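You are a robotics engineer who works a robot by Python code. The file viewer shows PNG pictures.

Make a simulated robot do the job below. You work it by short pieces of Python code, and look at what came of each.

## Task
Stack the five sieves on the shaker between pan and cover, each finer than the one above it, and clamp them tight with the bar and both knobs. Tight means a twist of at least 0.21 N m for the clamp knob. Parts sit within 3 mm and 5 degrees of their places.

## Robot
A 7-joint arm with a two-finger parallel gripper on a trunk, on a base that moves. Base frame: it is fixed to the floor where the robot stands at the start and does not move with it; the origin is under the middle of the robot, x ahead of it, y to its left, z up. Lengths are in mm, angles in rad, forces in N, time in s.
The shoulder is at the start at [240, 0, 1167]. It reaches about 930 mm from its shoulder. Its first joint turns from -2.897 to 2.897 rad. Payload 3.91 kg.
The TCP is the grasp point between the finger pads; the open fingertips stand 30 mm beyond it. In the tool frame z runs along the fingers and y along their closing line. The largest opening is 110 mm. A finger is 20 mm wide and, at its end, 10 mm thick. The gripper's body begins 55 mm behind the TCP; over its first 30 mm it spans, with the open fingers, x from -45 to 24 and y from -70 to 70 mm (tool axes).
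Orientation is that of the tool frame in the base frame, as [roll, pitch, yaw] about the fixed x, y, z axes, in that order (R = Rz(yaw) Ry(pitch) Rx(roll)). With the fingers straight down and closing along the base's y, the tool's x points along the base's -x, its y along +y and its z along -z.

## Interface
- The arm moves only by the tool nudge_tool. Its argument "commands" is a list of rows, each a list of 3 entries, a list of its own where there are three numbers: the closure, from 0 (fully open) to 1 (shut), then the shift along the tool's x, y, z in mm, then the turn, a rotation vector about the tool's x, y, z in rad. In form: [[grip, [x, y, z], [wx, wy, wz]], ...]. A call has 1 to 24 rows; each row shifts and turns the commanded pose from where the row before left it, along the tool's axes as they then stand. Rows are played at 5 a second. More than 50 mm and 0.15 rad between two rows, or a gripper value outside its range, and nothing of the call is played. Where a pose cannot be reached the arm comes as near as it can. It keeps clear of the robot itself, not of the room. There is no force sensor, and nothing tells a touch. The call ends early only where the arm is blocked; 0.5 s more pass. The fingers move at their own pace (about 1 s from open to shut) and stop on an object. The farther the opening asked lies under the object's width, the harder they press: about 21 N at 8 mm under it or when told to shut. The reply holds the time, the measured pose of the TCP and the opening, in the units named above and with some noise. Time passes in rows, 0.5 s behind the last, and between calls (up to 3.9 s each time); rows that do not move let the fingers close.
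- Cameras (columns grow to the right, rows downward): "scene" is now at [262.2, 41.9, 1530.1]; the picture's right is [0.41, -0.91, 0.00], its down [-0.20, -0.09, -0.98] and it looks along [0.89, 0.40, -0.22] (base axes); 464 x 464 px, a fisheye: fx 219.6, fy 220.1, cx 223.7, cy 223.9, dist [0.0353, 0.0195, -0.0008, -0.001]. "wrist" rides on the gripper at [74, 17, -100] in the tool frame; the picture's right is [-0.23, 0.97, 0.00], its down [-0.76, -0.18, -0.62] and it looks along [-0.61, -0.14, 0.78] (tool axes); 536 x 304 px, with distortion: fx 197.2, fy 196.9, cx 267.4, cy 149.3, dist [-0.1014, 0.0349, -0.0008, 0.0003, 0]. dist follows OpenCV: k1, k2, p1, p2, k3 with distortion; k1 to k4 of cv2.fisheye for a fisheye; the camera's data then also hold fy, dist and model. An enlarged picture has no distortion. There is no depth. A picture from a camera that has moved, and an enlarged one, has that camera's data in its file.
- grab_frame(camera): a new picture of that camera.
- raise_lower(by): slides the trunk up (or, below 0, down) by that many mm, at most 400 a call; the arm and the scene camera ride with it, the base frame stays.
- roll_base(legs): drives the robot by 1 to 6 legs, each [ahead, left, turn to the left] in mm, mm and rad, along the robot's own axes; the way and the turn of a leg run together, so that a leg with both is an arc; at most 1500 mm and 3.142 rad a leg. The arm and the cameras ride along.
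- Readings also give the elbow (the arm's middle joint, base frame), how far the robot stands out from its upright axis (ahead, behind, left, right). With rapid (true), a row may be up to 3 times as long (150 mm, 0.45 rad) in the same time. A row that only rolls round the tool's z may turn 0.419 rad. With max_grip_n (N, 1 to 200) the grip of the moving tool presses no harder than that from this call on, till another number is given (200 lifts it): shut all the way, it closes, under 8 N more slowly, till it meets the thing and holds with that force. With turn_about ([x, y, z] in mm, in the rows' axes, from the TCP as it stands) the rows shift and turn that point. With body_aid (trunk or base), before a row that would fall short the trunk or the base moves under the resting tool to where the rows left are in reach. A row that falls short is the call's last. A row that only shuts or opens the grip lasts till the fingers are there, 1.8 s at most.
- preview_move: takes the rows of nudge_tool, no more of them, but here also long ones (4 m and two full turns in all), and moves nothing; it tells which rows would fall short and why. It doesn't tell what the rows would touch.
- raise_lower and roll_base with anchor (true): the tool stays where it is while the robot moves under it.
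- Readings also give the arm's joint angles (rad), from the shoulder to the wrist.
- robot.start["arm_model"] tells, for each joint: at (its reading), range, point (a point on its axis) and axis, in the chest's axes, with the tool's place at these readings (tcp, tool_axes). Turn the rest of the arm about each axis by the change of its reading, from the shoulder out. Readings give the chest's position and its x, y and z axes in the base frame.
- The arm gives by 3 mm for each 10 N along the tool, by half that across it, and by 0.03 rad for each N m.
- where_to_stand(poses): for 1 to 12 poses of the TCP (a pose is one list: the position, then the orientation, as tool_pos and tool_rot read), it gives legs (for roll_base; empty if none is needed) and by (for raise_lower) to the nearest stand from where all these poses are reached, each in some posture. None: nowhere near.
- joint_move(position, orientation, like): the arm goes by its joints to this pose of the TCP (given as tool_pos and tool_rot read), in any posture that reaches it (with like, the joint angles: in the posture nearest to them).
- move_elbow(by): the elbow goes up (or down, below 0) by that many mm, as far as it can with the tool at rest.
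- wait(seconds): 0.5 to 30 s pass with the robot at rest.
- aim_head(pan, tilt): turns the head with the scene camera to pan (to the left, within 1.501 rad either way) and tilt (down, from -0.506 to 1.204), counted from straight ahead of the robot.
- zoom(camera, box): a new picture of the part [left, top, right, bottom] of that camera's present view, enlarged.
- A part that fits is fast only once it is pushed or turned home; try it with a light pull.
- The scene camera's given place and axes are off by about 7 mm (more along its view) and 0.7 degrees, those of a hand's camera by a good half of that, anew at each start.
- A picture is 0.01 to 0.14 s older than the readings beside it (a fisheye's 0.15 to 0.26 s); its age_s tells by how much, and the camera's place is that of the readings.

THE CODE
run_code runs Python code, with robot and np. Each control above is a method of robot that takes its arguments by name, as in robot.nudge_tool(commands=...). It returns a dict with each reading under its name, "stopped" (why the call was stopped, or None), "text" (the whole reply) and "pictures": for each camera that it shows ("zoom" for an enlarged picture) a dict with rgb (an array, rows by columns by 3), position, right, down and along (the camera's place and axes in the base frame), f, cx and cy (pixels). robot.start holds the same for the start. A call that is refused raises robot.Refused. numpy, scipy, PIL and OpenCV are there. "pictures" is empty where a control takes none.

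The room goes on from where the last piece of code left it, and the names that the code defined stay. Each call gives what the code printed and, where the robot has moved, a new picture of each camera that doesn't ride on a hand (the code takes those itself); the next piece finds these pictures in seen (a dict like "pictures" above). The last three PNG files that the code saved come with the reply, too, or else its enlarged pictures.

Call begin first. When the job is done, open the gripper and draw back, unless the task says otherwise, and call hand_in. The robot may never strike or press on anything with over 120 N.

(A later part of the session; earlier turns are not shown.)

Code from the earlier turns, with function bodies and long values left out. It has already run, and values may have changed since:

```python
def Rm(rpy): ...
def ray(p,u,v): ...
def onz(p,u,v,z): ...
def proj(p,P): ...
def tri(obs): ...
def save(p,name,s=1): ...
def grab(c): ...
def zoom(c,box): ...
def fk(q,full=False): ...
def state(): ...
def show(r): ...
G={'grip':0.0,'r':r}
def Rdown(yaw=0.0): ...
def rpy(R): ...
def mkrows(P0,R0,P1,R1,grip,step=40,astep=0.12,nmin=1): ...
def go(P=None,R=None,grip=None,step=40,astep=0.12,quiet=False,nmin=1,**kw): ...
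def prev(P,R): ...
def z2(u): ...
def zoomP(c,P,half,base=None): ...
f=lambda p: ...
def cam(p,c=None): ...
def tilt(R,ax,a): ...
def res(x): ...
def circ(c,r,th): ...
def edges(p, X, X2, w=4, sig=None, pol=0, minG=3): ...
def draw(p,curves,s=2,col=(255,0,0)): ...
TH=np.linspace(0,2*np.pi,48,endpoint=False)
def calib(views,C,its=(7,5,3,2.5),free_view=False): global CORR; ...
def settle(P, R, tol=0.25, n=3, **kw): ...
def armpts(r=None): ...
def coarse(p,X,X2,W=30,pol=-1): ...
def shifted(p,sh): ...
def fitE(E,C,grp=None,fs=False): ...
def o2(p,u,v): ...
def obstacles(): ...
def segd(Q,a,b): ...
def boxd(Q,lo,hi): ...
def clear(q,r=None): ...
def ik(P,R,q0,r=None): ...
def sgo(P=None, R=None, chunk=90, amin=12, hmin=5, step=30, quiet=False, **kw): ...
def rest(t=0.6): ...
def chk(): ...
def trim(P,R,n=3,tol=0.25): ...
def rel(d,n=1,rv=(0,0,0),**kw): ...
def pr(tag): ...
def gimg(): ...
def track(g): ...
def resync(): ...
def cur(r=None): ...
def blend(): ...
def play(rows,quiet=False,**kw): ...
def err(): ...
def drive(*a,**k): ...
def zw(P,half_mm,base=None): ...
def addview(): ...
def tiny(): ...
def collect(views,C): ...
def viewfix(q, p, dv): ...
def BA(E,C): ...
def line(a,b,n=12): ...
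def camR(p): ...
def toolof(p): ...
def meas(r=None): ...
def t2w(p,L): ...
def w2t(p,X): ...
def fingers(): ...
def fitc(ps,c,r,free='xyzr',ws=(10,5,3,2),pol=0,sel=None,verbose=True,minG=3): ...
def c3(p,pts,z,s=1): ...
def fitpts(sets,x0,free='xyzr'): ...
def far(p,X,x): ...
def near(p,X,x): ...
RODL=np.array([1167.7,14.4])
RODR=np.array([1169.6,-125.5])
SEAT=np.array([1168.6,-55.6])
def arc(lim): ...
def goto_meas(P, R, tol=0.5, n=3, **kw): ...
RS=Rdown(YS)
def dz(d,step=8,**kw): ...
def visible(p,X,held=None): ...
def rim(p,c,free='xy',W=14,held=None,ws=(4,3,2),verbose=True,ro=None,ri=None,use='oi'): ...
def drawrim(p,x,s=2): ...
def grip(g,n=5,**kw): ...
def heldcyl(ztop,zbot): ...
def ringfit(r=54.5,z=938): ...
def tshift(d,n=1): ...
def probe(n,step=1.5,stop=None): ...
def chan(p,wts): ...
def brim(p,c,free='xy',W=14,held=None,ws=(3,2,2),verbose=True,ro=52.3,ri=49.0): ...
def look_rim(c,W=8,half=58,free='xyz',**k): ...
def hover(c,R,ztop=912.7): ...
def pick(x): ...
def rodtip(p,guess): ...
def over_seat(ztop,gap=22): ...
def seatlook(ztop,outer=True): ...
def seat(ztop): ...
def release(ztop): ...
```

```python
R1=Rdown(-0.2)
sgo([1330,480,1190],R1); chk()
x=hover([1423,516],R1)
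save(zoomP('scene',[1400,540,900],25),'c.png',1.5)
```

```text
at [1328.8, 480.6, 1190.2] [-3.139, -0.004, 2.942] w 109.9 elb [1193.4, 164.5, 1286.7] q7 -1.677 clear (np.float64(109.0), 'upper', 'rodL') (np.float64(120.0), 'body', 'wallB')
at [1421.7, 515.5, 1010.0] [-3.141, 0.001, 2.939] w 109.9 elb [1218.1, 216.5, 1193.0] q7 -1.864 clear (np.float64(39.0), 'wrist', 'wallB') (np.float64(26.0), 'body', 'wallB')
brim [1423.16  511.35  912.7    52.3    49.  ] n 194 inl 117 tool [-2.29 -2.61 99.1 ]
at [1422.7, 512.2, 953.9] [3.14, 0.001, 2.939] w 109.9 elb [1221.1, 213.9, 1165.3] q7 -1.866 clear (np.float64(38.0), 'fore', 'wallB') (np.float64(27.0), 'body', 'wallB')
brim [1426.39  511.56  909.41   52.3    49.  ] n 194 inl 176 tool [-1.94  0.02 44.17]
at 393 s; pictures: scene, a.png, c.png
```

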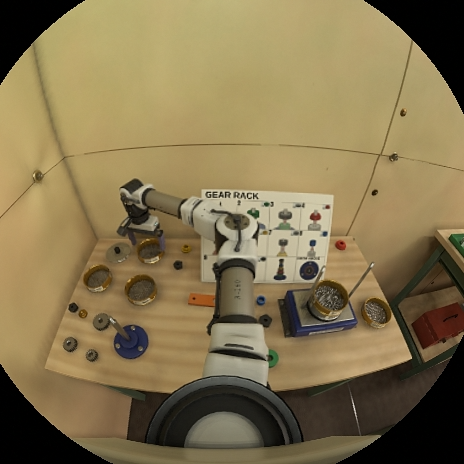

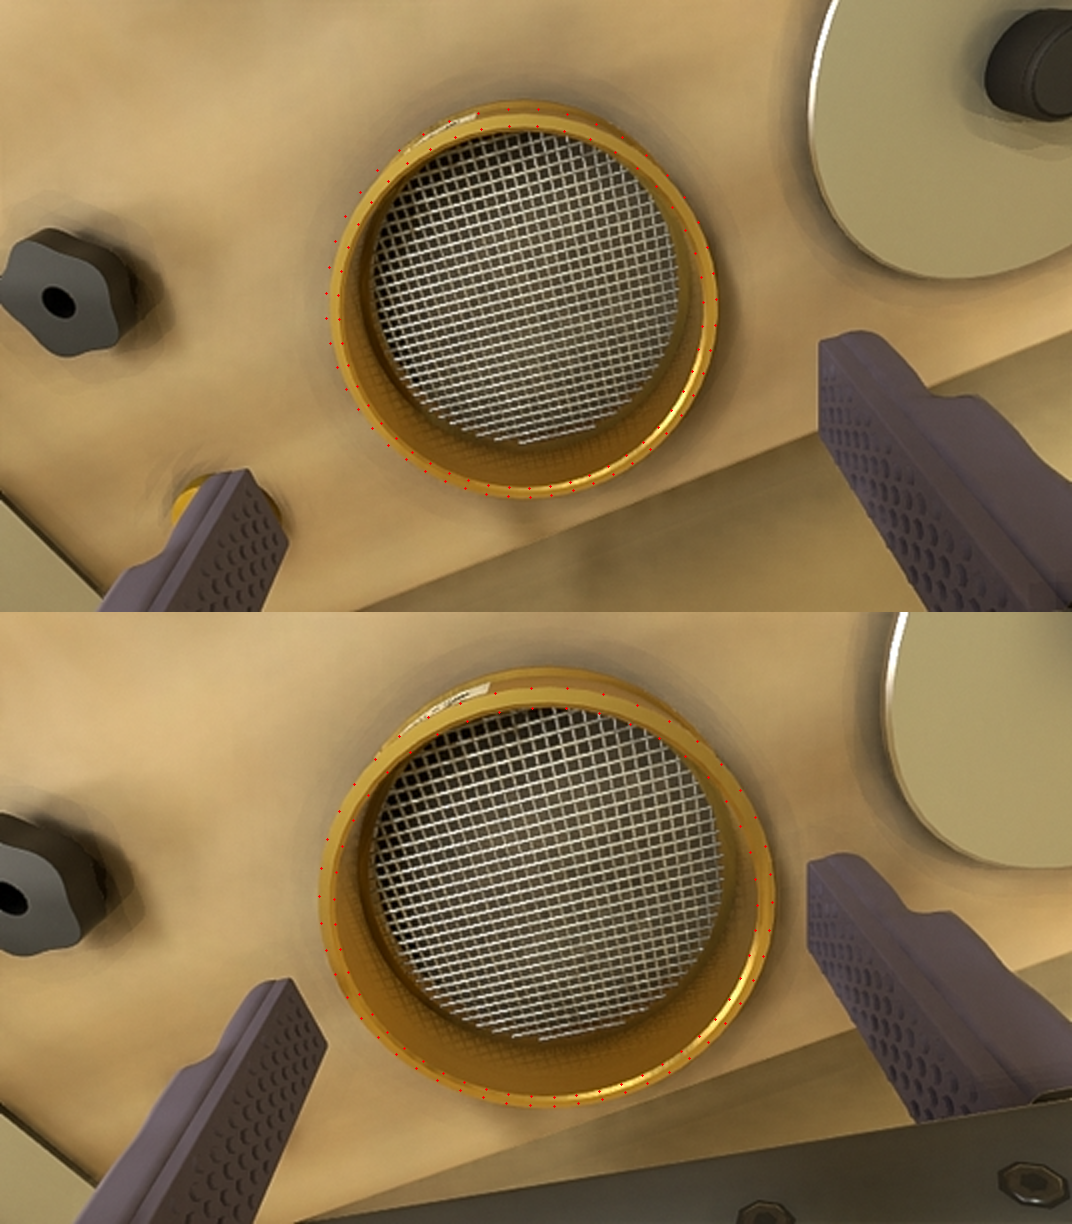

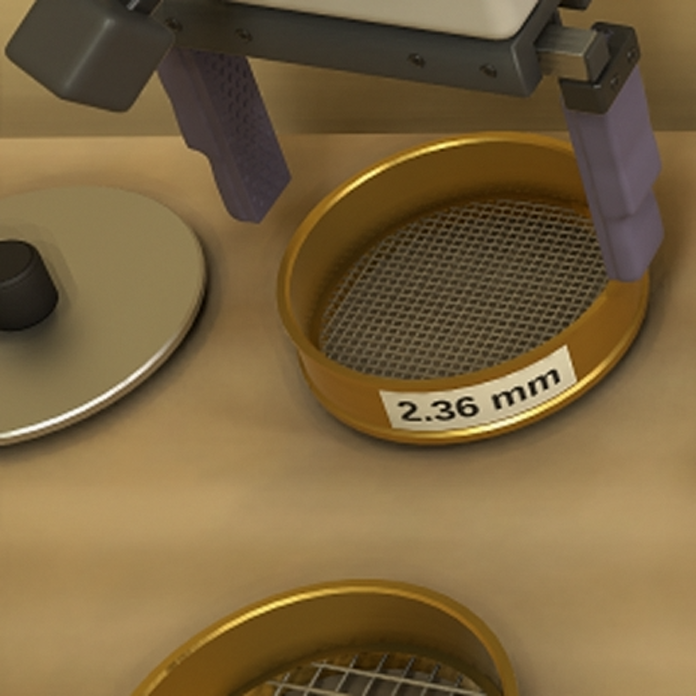

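```python
ZR=911.8
def pick(x):
    x=np.r_[x[:2],ZR]; F='xyoi'
    for i in range(5):
        p,x=look_rim(x,free=F); t=w2t(p,x[:3])
        if abs(t[0])<0.9 and abs(t[1])<0.8 and abs(t[2]-37)<2: break
        tshift([t[0],t[1],t[2]-37],2); chk(); rest()
    assert abs(t[0])<1.5 and abs(t[1])<1.3 and abs(x[3]-52.3)<1
    dz(-11,4); chk(); rest(); p,x=look_rim(x,free=F); t=w2t(p,x[:3]); assert abs(t[1])<2.1
    Pc,Rc=cur(); go(Pc+Rc@[t[0]*0.7,t[1]*0.7,t[2]-6.5],Rc,step=5,quiet=True); chk(); rest()
    print('at',meas()[0],err())
    grip(1.0); rest(); assert 101<G['r']['gripper_width']<106
    p1,x1=look_rim(x,free=F); t=w2t(p1,x1[:3])
    dz(30,6); chk(); rest(); blend(); P,R=meas(); p2,x2=look_rim(P+R@t,free=F); G['held']=w2t(p2,x2[:3])
    print('held',G['held'],G['r']['gripper_width'])
    save(np.vstack([drawrim(p1,x1),drawrim(p2,x2)]),'b.png')
pick(x)
```

```text
brim [1425.18  512.44  911.8    52.08   48.01] n 193 inl 166 tool [-0.58  0.63 41.78]
brim [1425.34  512.52  911.8    51.65   47.93] n 193 inl 182 tool [ 0.43  0.42 37.78]
brim [1424.82  513.69  911.8    52.07   48.23] n 194 inl 168 tool [-0.2   0.15 26.9 ]
at [1426.197  512.716  917.558] (array([ 1.1, -0.2, -0. ]), [-0.0007, -0.0013, -0.0021])
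width 104.6
brim [1425.15  513.42  911.8    52.28   47.98] n 115 inl 100 tool [1.2  0.55 5.76]
brim [1423.74  512.26  942.46   51.84   47.99] n 119 inl 105 tool [1.28 0.46 5.76]
held [1.285 0.462 5.759] 104.6
at 402 s; pictures: scene, b.png
```

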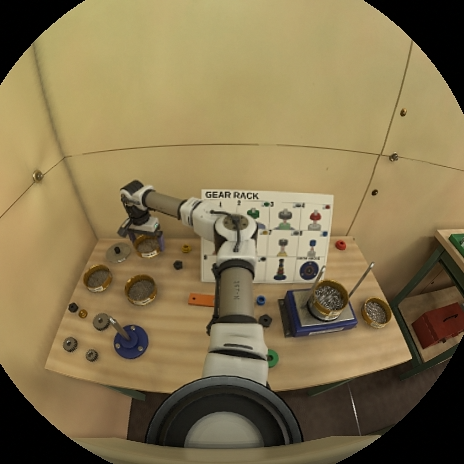

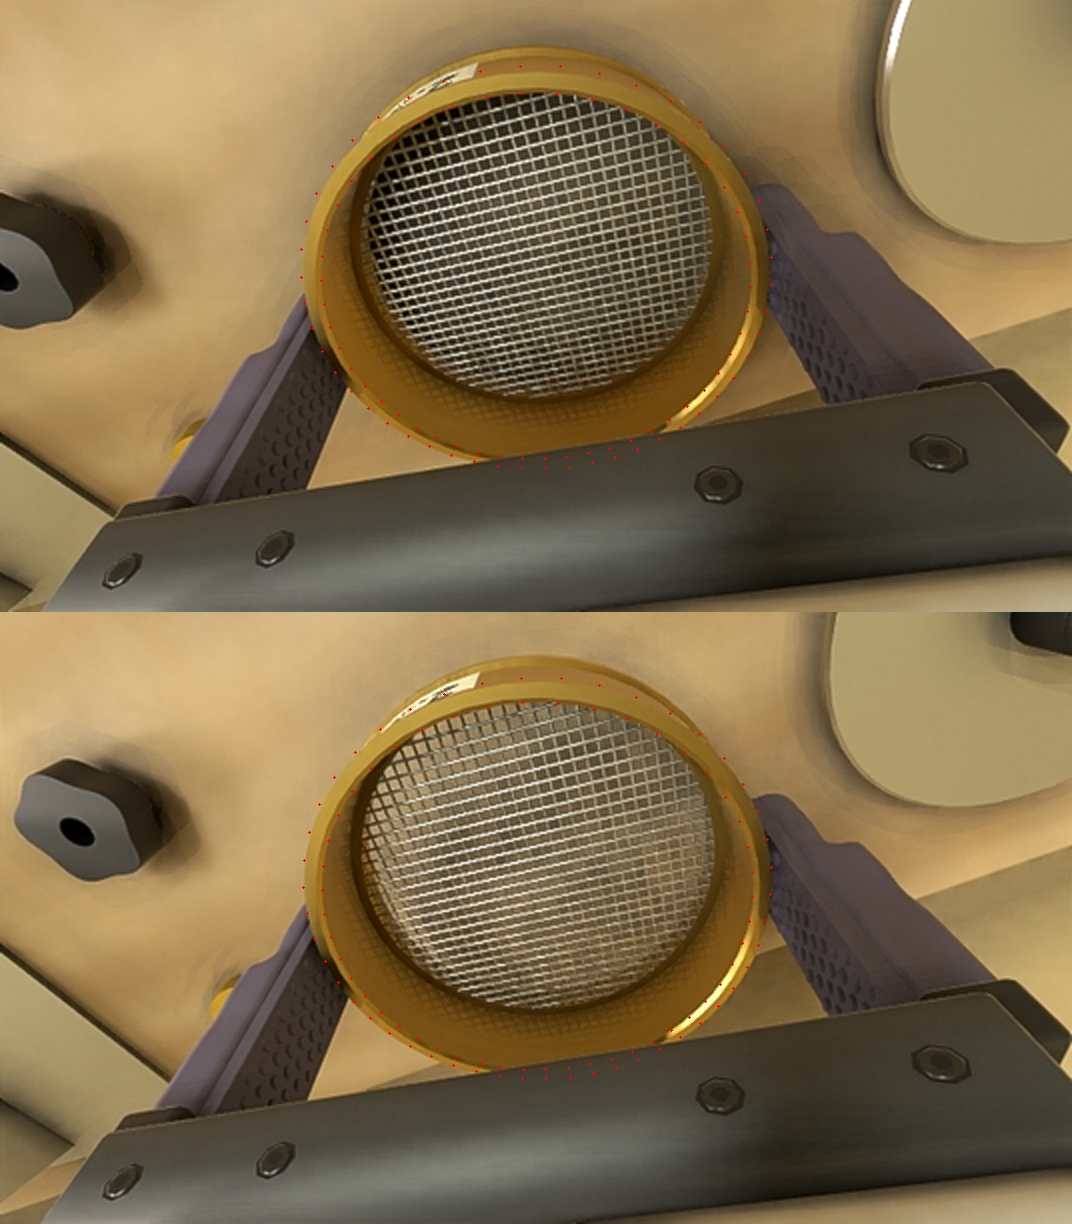

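```python
def heldfit(save_=None):
    P,R=meas(); h=G['held']; p=zw(P+R@[12,0,14],56); c=P+R@h
    x=brim(p,c,W=0,free='xyoi'); xz=brim(p,c,W=0,free='xyz',ri=48.6)
    lb=fitc([chan(p,[.25,.25,-1])],P+R@[h[0],0,h[2]+23.5],52.3,free='xy',ws=(5,3,2),pol=1,sel=lambda p,X,x:~arc(-36)(p,X,x))
    print('lower bead',w2t(p,lb[:3]).round(2))
    if save_: save(draw(p,[circ(x[:3],x[3],TH),circ(x[:3],x[4],TH),circ(lb[:3],52.3,TH)],2),save_)
    return w2t(p,x[:3]),w2t(p,xz[:3]),w2t(p,lb[:3])
def carry():
    Pc,Rc=cur(); sgo([*Pc[:2],1060],Rc,step=20,quiet=True); chk()
    sgo([min(Pc[0],1300),Pc[1],1195],Rc,step=25,quiet=True); chk()
    sgo([1200,200,1195],Rdown(-1.2),step=25); chk()
carry(); over_seat(997.5); o=heldfit('a.png'); ts=seatlook(997.5)
```

```text
at [1201.9, 198.2, 1195.0] [3.137, -0.003, 1.951] w 104.6 elb [988.2, -69.0, 1287.4] q7 -0.956 clear (np.float64(99.0), 'upper', 'rodL') (np.float64(160.0), 'body', 'wallB')
at [1169.5, -56.3, 1188.8] [3.141, 0.003, 1.159] w 104.6 elb [821.2, -93.9, 1296.3] q7 -0.955 clear (np.float64(149.0), 'wrist', 'rodL') (np.float64(113.0), 'body', 'rodR')
circle [1170.05  -55.54  938.5    55.  ] n 38 inl 35 med 0.1
(array([0.31, 0.82, 1.87]), [-0.0026, 0.0012, 0.0078])
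at [1169.4, -54.7, 1056.7] [3.141, 0.003, 1.158] w 104.6 elb [815.5, -108.5, 1232.6] q7 -0.909 clear (np.float64(44.0), 'wrist', 'rodL') (np.float64(16.0), 'body', 'rodR')
brim [1172.81  -54.93 1050.24   53.11   48.66] n 109 inl 80 tool [0.65 1.06 5.76]
brim [1172.18  -54.86 1048.81   52.3    48.6 ] n 105 inl 85 tool [0.46 0.45 7.18]
circle [1171.02  -51.93 1026.74   52.3 ] n 21 inl 11 med 0.3
lower bead [ 2.7  -1.83 29.25]
circle [1169.2   -55.06  938.5    55.  ] n 39 inl 31 med 0.13
circle [1171.16  -55.37  995.5    52.3 ] n 22 inl 12 med 0.15
targets in tool [[-0.87, -2.3, 58.49], [-0.37, -0.38, 58.5]] held [1.28 0.46 5.76]
at 423 s; pictures: scene, c.png, a.png, b.png
```

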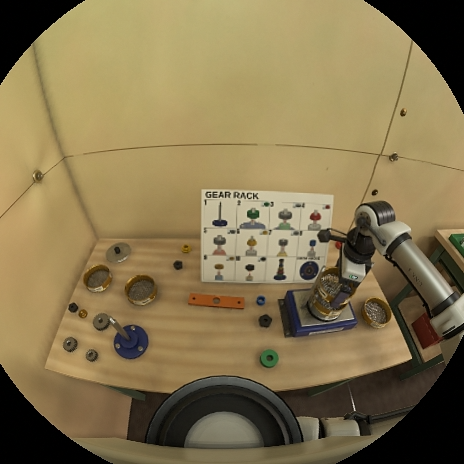

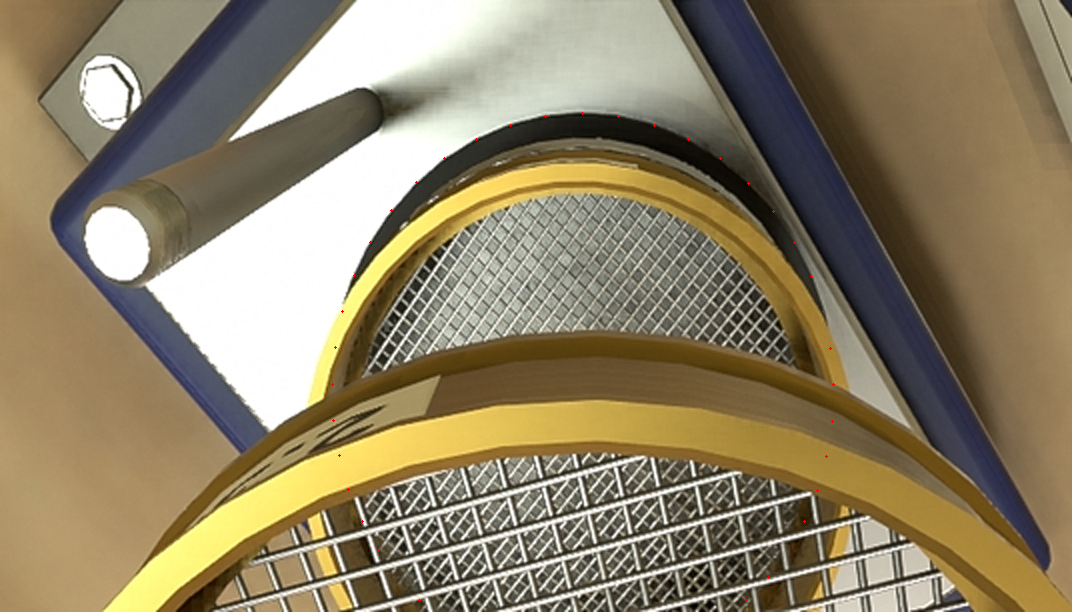

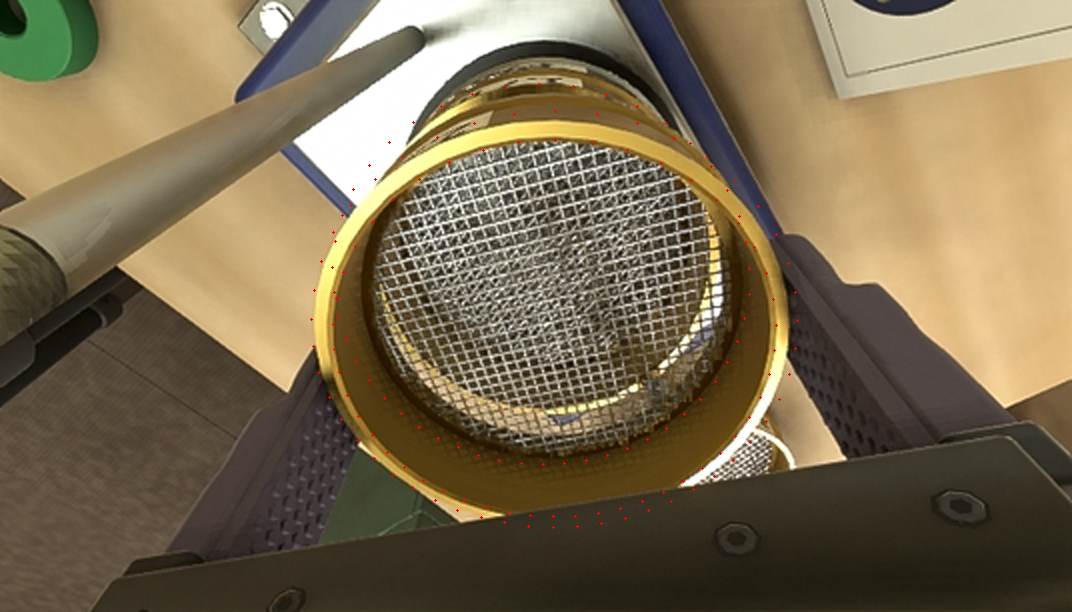

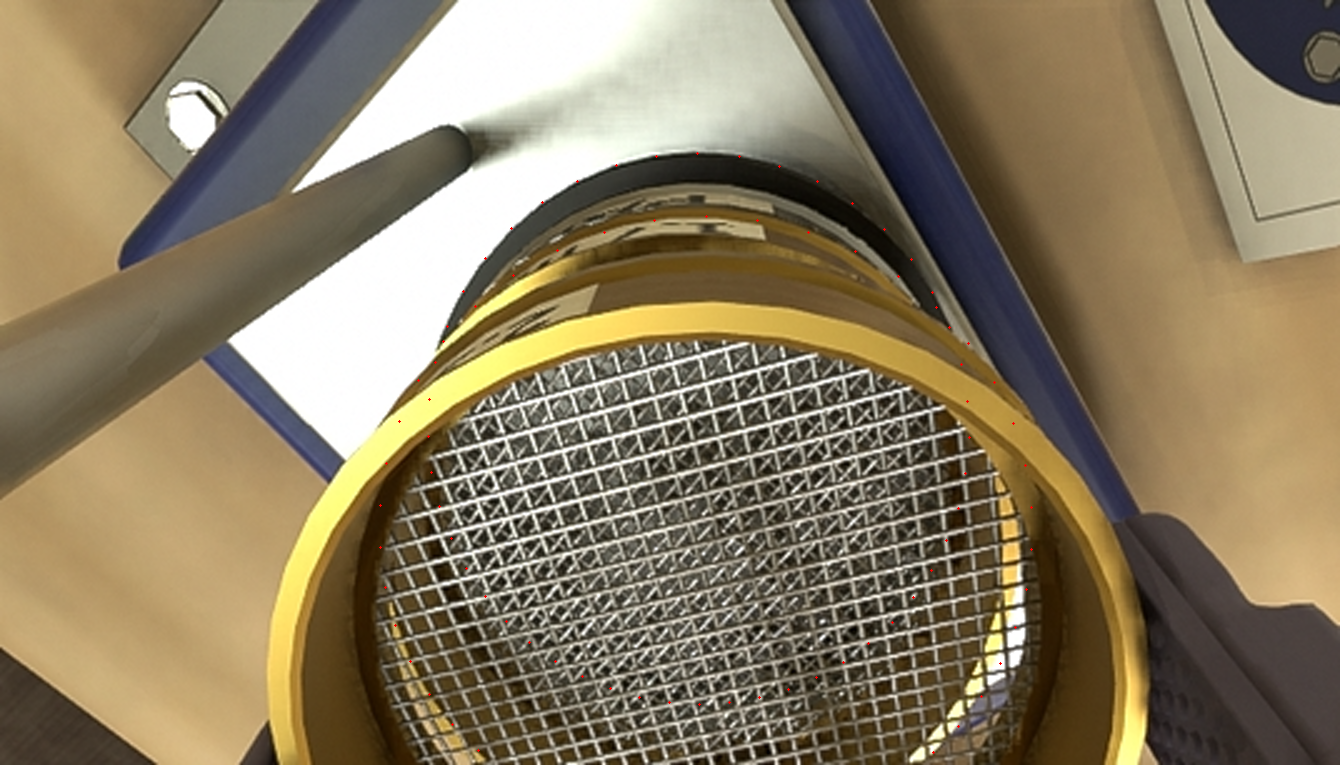

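```python
def seat(ztop,offw=(0,0)):
    h=np.array([G['held'][0],0.0]); off=cur()[1].T@np.r_[offw,0]
    t=seatlook(ztop,False)[0]+off
    gap=t[2]-(G['held'][2]+31.5)
    tshift([*(t[:2]-h),gap-5],4); chk(); rest()
    for i in range(5):
        t=seatlook(ztop,False)[0]+off
        if np.linalg.norm(t[:2]-h)<0.7: break
        tshift([*(t[:2]-h),0]); chk(); rest()
    assert np.linalg.norm(t[:2]-h)<1.3
    dz(-3,2); rest()
    probe(10,1.6,stop=2.2)
    ex=ztop+G['held'][2]+24.3; print('expected',ex)
    save(zoomP('scene',[*SEAT,ztop],22),'a.png',1.5)
    return abs(meas()[0][2]-ex)<1.8
G['held']=o[1]
if seat(997.5,(-0.1,-0.5)): release(1022.5)
```

```text
circle [1169.18  -55.04  938.5    55.  ] n 39 inl 31 med 0.13
targets in tool [[-0.86, -2.33, 58.49]] held [0.46 0.45 7.18]
circle [1168.01  -55.04  938.5    55.  ] n 41 inl 33 med 0.11
targets in tool [[0.58, 0.53, 45.33]] held [0.46 0.45 7.18]
circle [1169.47  -54.82  938.5    55.  ] n 42 inl 34 med 0.11
targets in tool [[1.44, 0.16, 44.13]] held [0.46 0.45 7.18]
[(1037.7, -0.5), (1036.6, 0.1), (1034.4, -0.6), (1033.1, -0.2), (1031.0, -0.7), (1030.0, -0.1), (1028.9, 0.3), (1028.9, 1.9), (1028.9, 3.5)] [1169.399  -56.447 1028.888] (array([ 2.8, -0.8,  4.5]), [0.0011, -0.002, 0.005])
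expected 1028.9844749266194
width 110.1
brim [1168.4   -57.05 1022.56   52.3    49.  ] n 164 inl 127 tool [ 0.19  1.13 44.44]
circle [1168.36  -55.6   938.5    55.  ] n 42 inl 38 med 0.1
top rim off ring [ 0.05 -1.45] z 1022.6
at 444 s; pictures: scene, b.png, a.png
```

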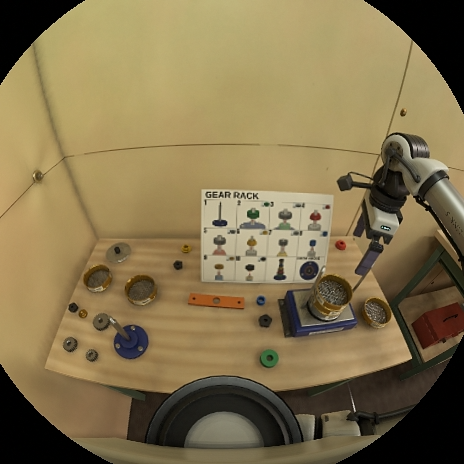

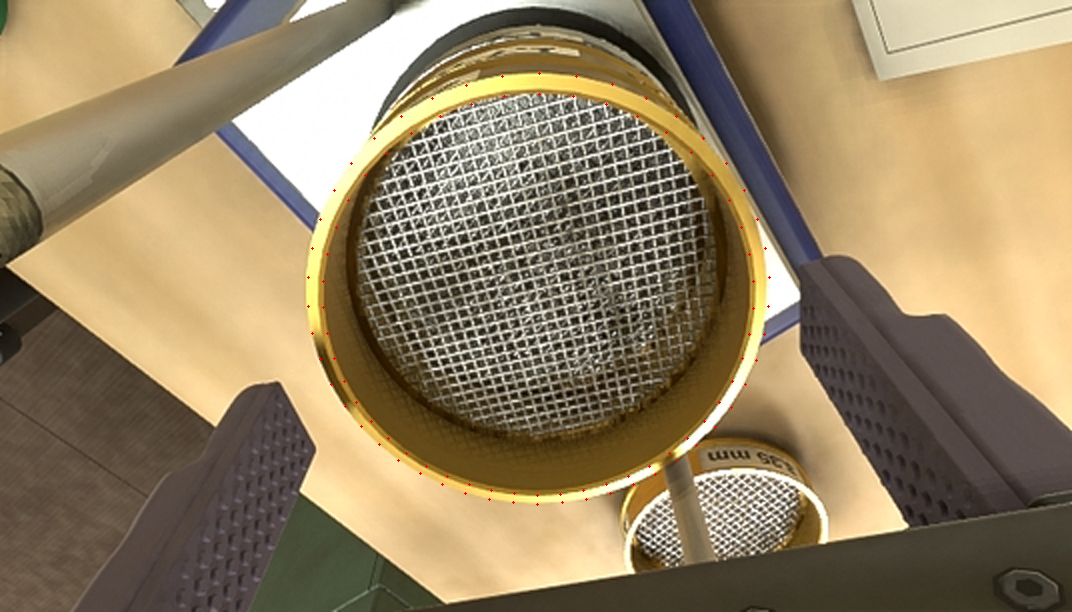

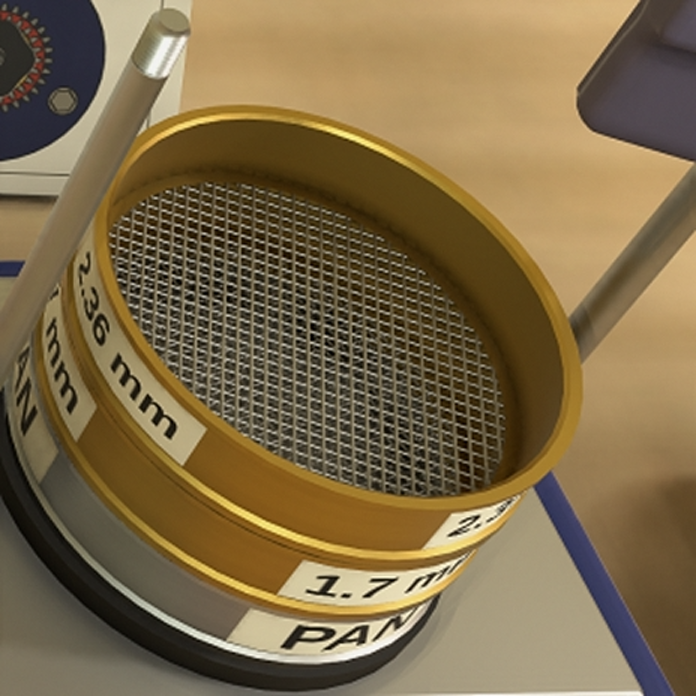

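```python
ZRT=1126.0
def rodfit(xy,free='xy',z=None):
    z=z or ZRT
    p=zw([*xy,z-4],9); X=circ([*xy,z],2.85,TH); X2=circ([*xy,z],2.85,TH+.01); q=cam(p)
    pb=chan(p,[0,0.3,0.7])
    sh,sc=coarse(pb,X,X2,W=40,pol=1); c=onz(q,*(proj(q,[*xy,z])[0]+sh),z)
    x=fitc([pb],c,2.85,free='xyr',ws=(4,3,2),pol=1); return p,x
def stackcheck(ztop):
    pl,l=rodfit(RODL); pr_,r_=rodfit(RODR); p,x=look_rim([*SEAT,ztop],free='xyoi')
    m=(l[:2]+r_[:2])/2; print('rods',l[:2],r_[:2],np.linalg.norm(l[:2]-r_[:2]),'top rim off rods',(x[:2]-m).round(2))
    save(np.hstack([draw(pl,[circ(l[:3],l[3],TH)],1)[:304],draw(pr_,[circ(r_[:3],r_[3],TH)],1)[:304],drawrim(p,x,1)[:304]]),'c.png')
stackcheck(1022.0)
sgo([1140,-255,1190],RS); chk()
x=hover([1141,-258],RS)
```

```text
circle [1168.02   15.08 1126.      3.  ] n 120 inl 120 med 0.01
circle [1169.63 -125.01 1126.      3.04] n 120 inl 120 med 0.01
brim [1168.46  -56.29 1022.     52.45   50.07] n 185 inl 163 tool [ -0.01  -0.54 174.98]
rods [1168.02    15.084] [1169.626 -125.006] 140.09881087737006 top rim off rods [-0.36 -1.33]
at [1139.1, -254.4, 1189.8] [3.141, 0.004, 1.156] w 110.1 elb [834.9, -98.5, 1276.4] q7 -1.524 clear (np.float64(152.0), 'wrist', 'rodR') (np.float64(118.0), 'body', 'rodR')
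at [1141.4, -258.6, 1009.6] [-3.141, 0.004, 1.151] w 110.1 elb [811.6, -115.6, 1202.6] q7 -1.464 clear (np.float64(88.0), 'wrist', 'rodR') (np.float64(42.0), 'cam', 'rodR')
brim [1137.88 -259.78  912.7    52.3    49.  ] n 163 inl 102 tool [-3.57 -3.47 97.13]
at [1135.4, -261.9, 955.9] [-3.141, 0.001, 1.148] w 110.1 elb [806.6, -114.0, 1176.0] q7 -1.47 clear (np.float64(90.0), 'wrist', 'rodR') (np.float64(43.0), 'cam', 'rodR')
brim [1138.7  -261.51  912.15   52.3    49.  ] n 161 inl 134 tool [ 0.65  0.6  44.27]
at 455 s; pictures: scene, c.png, a.png
```

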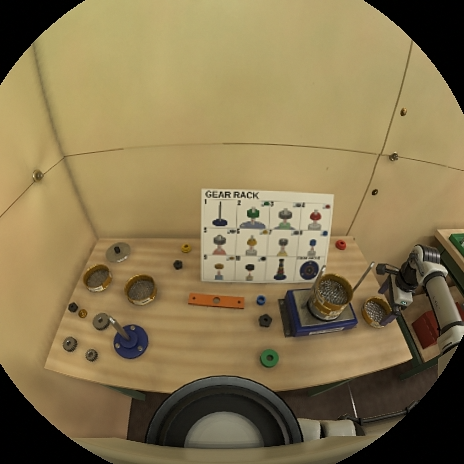

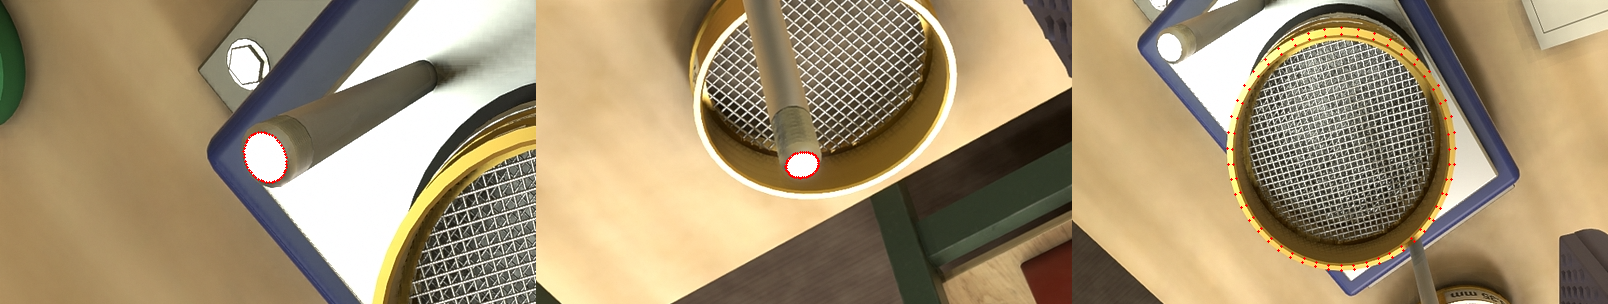

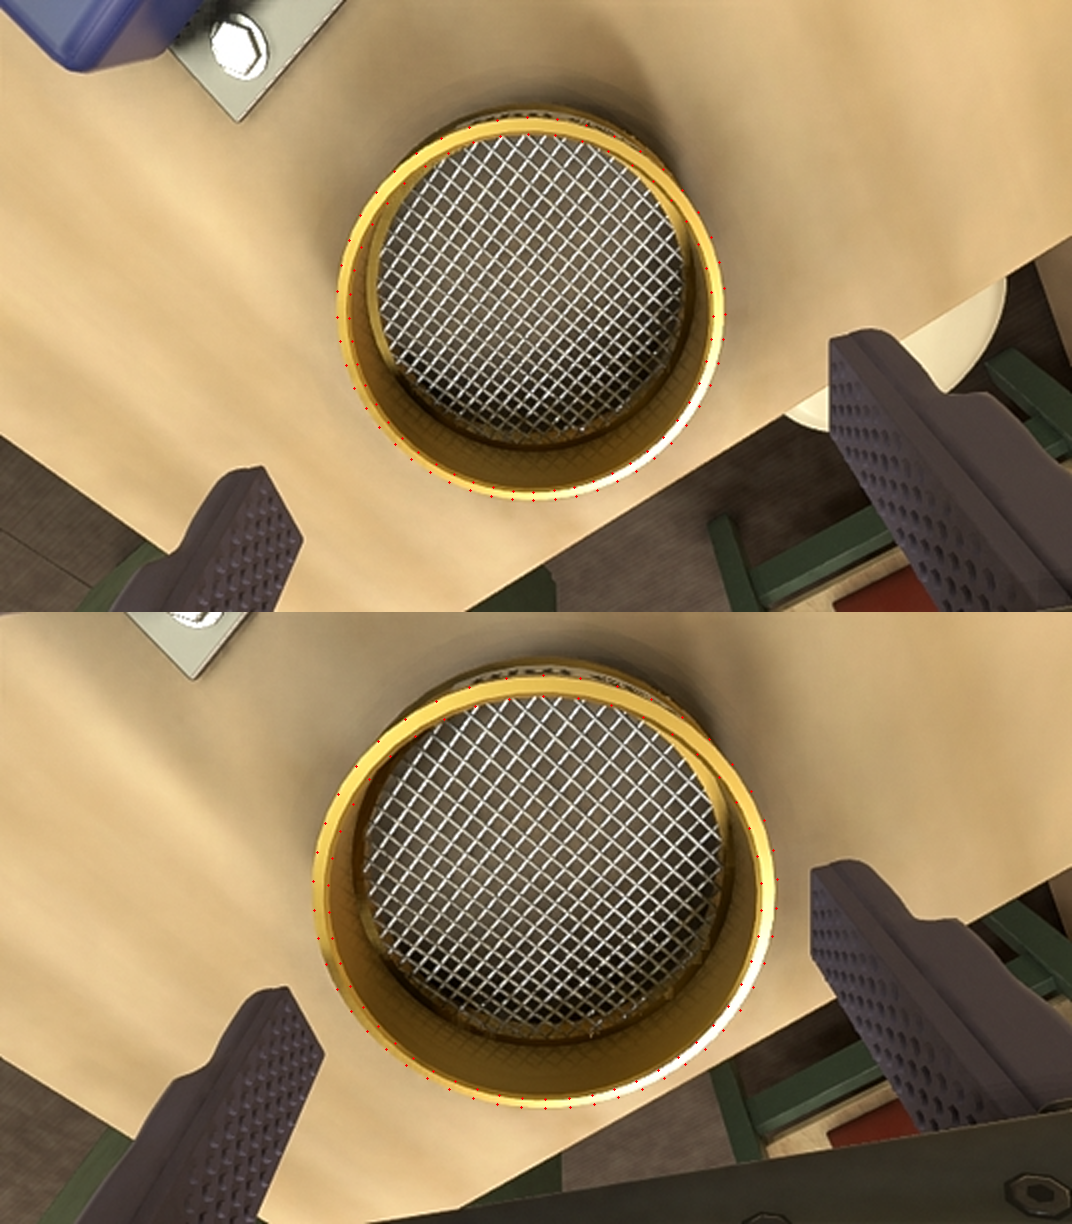

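```python
pick(x)
sgo([*cur()[0][:2],1060],cur()[1],step=20,quiet=True); chk()
over_seat(1022.5); o=heldfit('a.png')
```

```text
brim [1138.63 -261.67  911.8    52.54   49.08] n 163 inl 133 tool [ 0.47  0.61 44.62]
brim [1138.97 -260.28  911.8    52.32   48.86] n 161 inl 124 tool [-0.74 -0.19 35.97]
brim [1138.64 -258.77  911.8    52.25   48.76] n 150 inl 116 tool [ 0.27  0.55 24.07]
at [1138.895 -260.771  917.612] (array([ 0.9, -0.6, -1.6]), [-0.002, -0.0003, -0.0013])
width 104.6
brim [1139.96 -260.21  911.8    52.1    47.77] n 109 inl 86 tool [1.07 0.72 5.92]
brim [1139.47 -260.09  941.37   51.48   47.83] n 112 inl 75 tool [1.01 0.69 5.92]
held [1.012 0.688 5.925] 104.6
at [1167.0, -53.3, 1191.1] [3.141, 0.004, 1.149] w 104.6 elb [814.9, -85.5, 1313.4] q7 -0.967 clear (np.float64(150.0), 'wrist', 'rodR') (np.float64(116.0), 'body', 'rodR')
circle [1167.83  -55.88  938.5    55.  ] n 38 inl 37 med 0.07
(array([-0.2 , -0.2 ,  0.43]), [-0.0011, -0.0, -0.003])
at [1167.7, -55.5, 1082.4] [-3.141, 0.0, 1.152] w 104.6 elb [808.0, -104.1, 1257.5] q7 -0.922 clear (np.float64(64.0), 'wrist', 'rodL') (np.float64(18.0), 'body', 'rodR')
brim [1169.08  -56.21 1077.45   52.95   48.43] n 108 inl 88 tool [0.21 1.08 5.93]
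brim [1168.76  -56.18 1077.85   52.3    48.6 ] n 108 inl 79 tool [0.1  0.77 5.52]
circle [1167.86  -56.49 1053.95   52.3 ] n 30 inl 23 med 0.13
lower bead [-0.5   0.05 29.43]
at 477 s; pictures: scene, b.png, c.png, a.png
```

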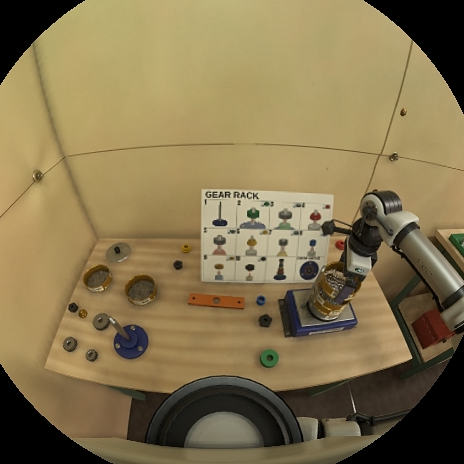

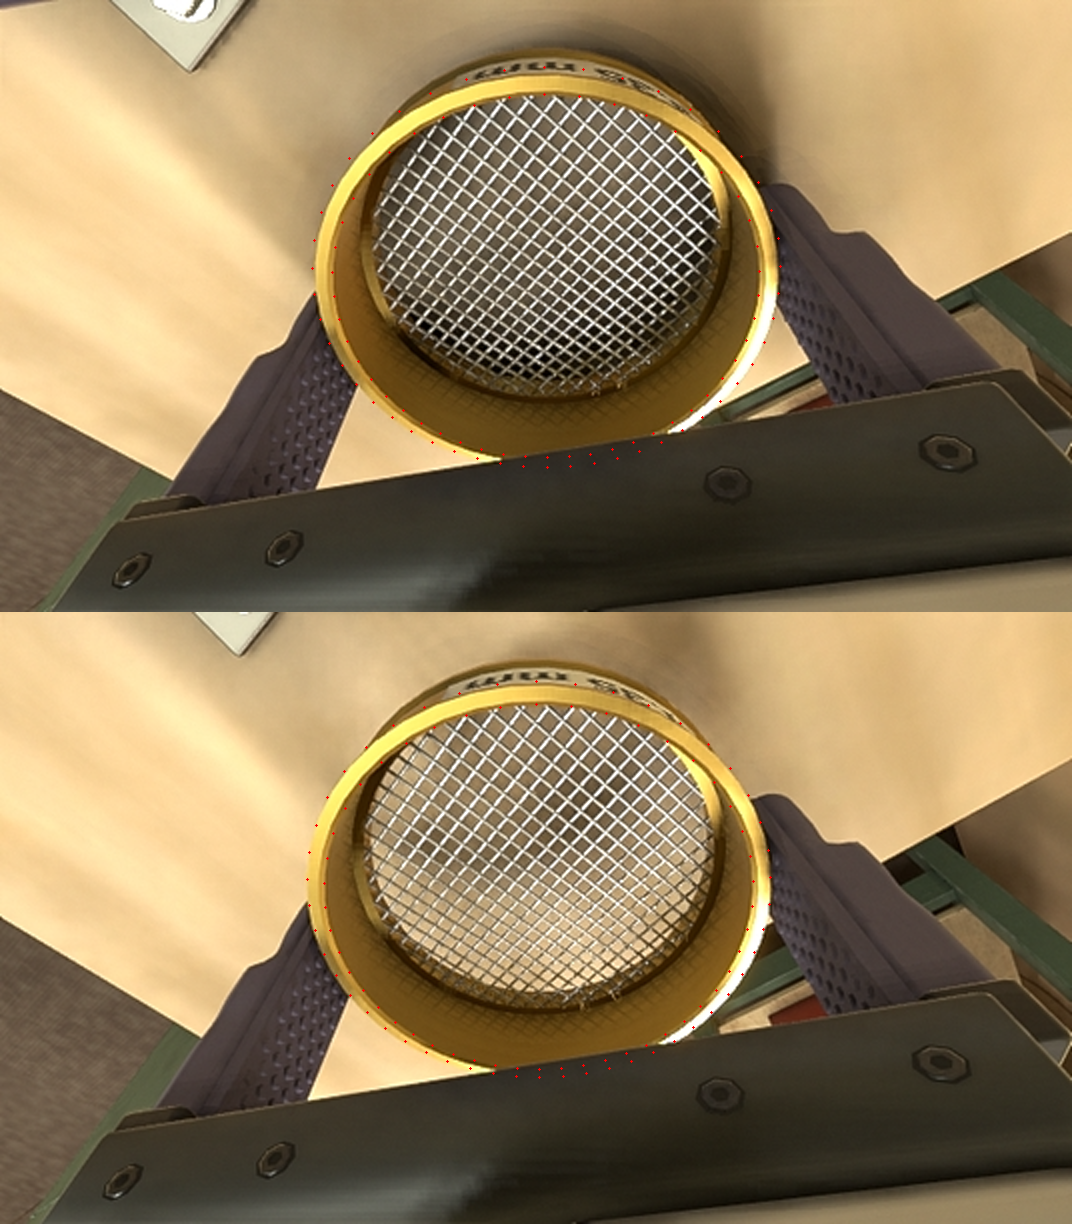

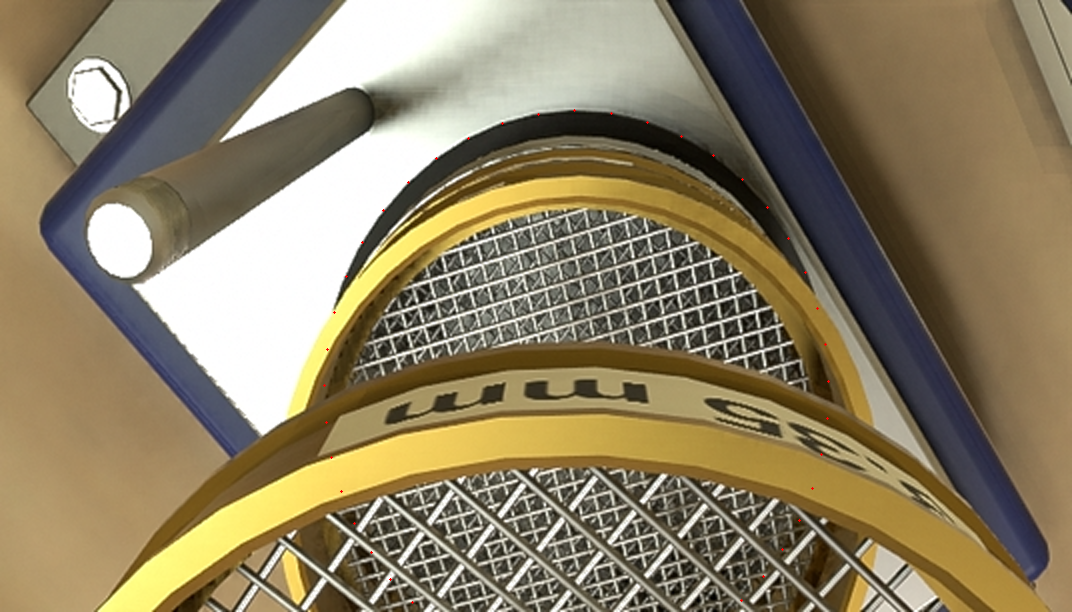

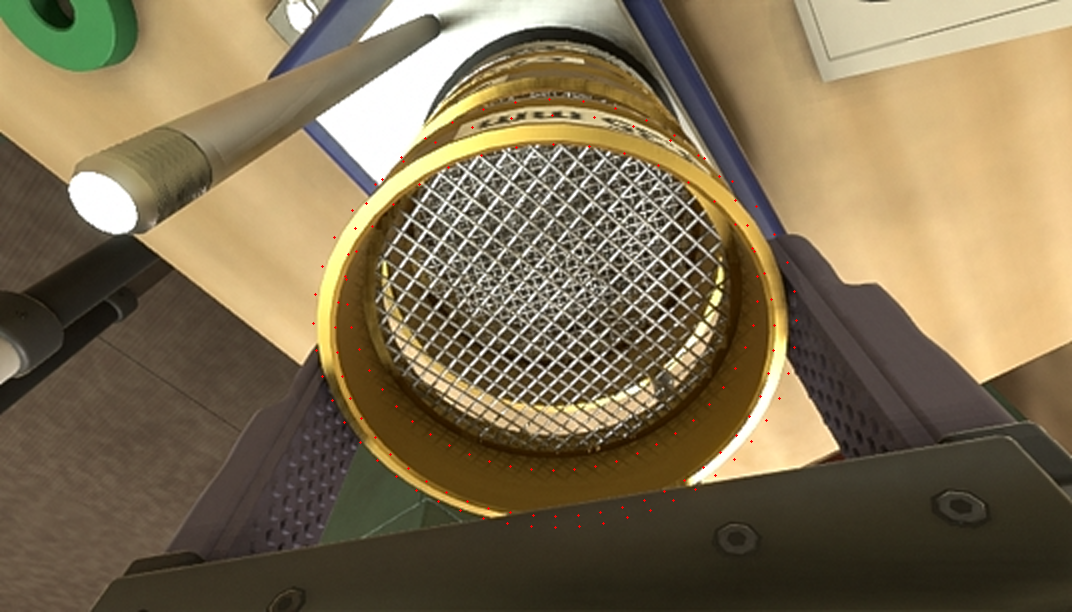

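```python
G['held']=np.array([-0.2,0,6.8])
def recentre(ztop):
    dz(2,2); rest()
    for i in range(2):
        t=seatlook(ztop,False)[0]; e=t[:2]-[G['held'][0],0]
        if np.linalg.norm(e)<0.6: break
        tshift([*np.clip(e,-1.3,1.3),0]); chk(); rest()
    dz(-2,2); rest(); print(meas()[0],err())
if seat(1022.5,(-0.1,-0.5)): recentre(1022.5); release(1047.5); stackcheck(1047)
```

```text
circle [1167.95  -55.77  938.5    55.  ] n 42 inl 31 med 0.12
targets in tool [[0.25, -0.21, 60.87]] held [-0.2  0.   6.8]
circle [1168.99  -55.55  938.5    55.  ] n 42 inl 32 med 0.1
targets in tool [[1.4, 0.04, 41.95]] held [-0.2  0.   6.8]
circle [1168.61  -54.26  938.5    55.  ] n 42 inl 37 med 0.14
targets in tool [[0.46, 0.35, 42.22]] held [-0.2  0.   6.8]
[(1061.0, 0.5), (1057.8, -1.0), (1055.0, -2.2), (1055.0, -0.6), (1055.0, 1.0), (1055.0, 2.5)] [1167.972  -54.278 1055.001] (array([-0.2,  1.1,  3. ]), [0.0038, 0.0002, -0.0005])
expected 1053.6
circle [1168.33  -53.74  938.5    55.  ] n 41 inl 37 med 0.11
targets in tool [[0.63, 0.09, 32.51]] held [-0.2  0.   6.8]
circle [1168.33  -53.82  938.5    55.  ] n 41 inl 37 med 0.12
targets in tool [[0.58, 0.13, 32.42]] held [-0.2  0.   6.8]
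[1167.924  -54.184 1054.926] (array([-1.1, -0.2,  2.9]), [0.0035, 0.0005, -0.001])
width 110.3
brim [1168.88  -56.01 1049.85   52.3    49.  ] n 167 inl 128 tool [-1.74 -0.41 45.48]
circle [1168.88  -55.85  938.5    55.  ] n 42 inl 39 med 0.09
top rim off ring [-0.   -0.15] z 1049.8
circle [1166.73   15.29 1126.      2.99] n 120 inl 120 med 0.01
circle [1168.2  -124.79 1126.      3.06] n 120 inl 120 med 0.02
brim [1166.25  -55.81 1047.     52.55   49.76] n 181 inl 126 tool [ -2.4   -0.77 148.33]
rods [1166.727   15.288] [1168.196 -124.792] 140.08798460823814 top rim off rods [-1.21 -1.05]
at 498 s; pictures: scene, b.png, a.png, c.png
```

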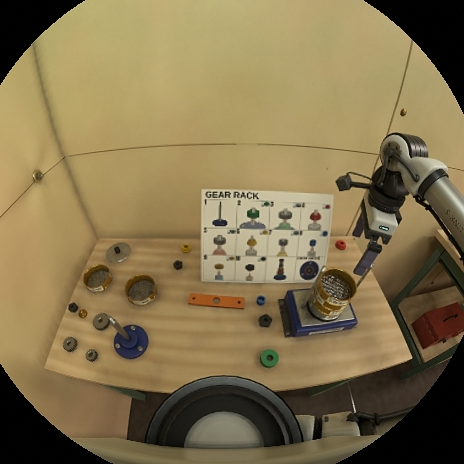

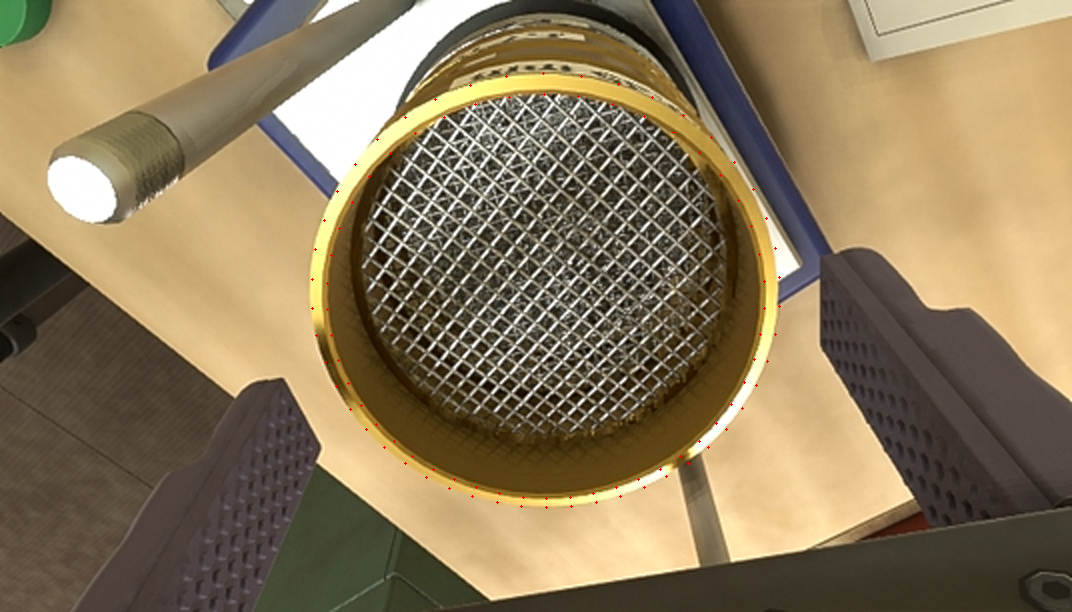

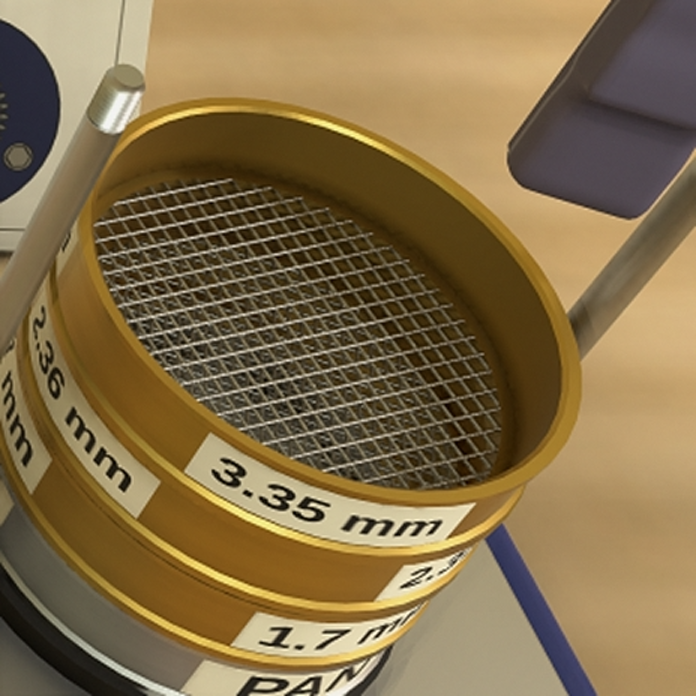

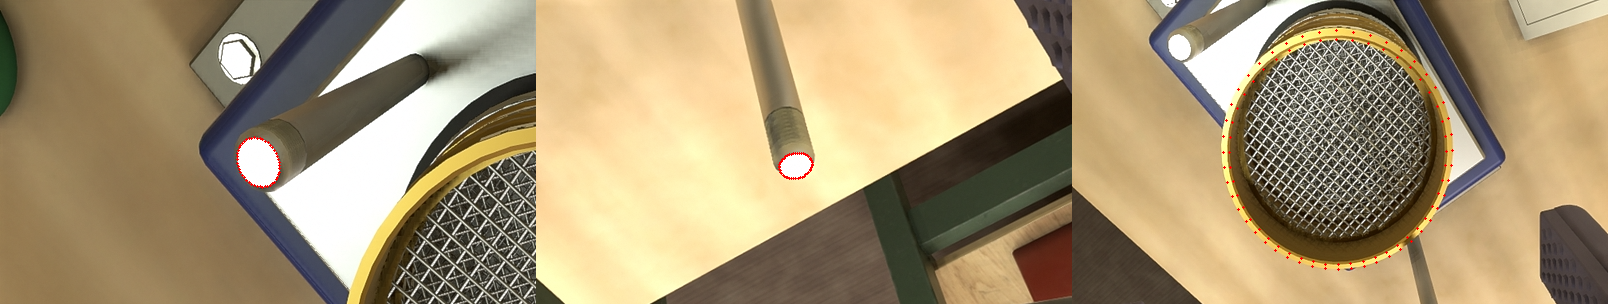

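```python
def to_left(c,R):
    sgo([1200,200,1195],Rdown(-1.2),quiet=True); chk()
    sgo([min(c[0],1330),c[1]-20,1190],R); chk()
R1=Rdown(0.0); to_left([1283,688],R1)
x=hover([1283,686],R1)
save(zoomP('scene',[1283,686,900],25),'c.png',1.5)
```

```text
at [1280.2, 670.9, 1190.6] [-3.139, -0.007, -3.134] w 110.3 elb [1183.6, 335.2, 1303.8] q7 -1.768 clear (np.float64(72.0), 'fore', 'wallL') (np.float64(47.0), 'body', 'wallL')
at [1279.7, 685.1, 1010.8] [-3.14, -0.005, -3.138] w 110.3 elb [1204.8, 330.1, 1219.6] q7 -1.684 clear (np.float64(57.0), 'fore', 'wallL') (np.float64(32.0), 'body', 'wallL')
brim [1287.6   682.63  912.7    52.3    49.  ] n 193 inl 108 tool [-5.79 -1.63 97.63]
at [1285.7, 684.3, 954.3] [-3.14, -0.005, -3.137] w 110.3 elb [1210.4, 333.4, 1188.3] q7 -1.695 clear (np.float64(58.0), 'fore', 'wallL') (np.float64(33.0), 'body', 'wallL')
brim [1288.66  683.71  910.81   52.3    49.  ] n 193 inl 164 tool [-1.34 -0.75 44.51]
at 515 s; pictures: scene, a.png, c.png
```

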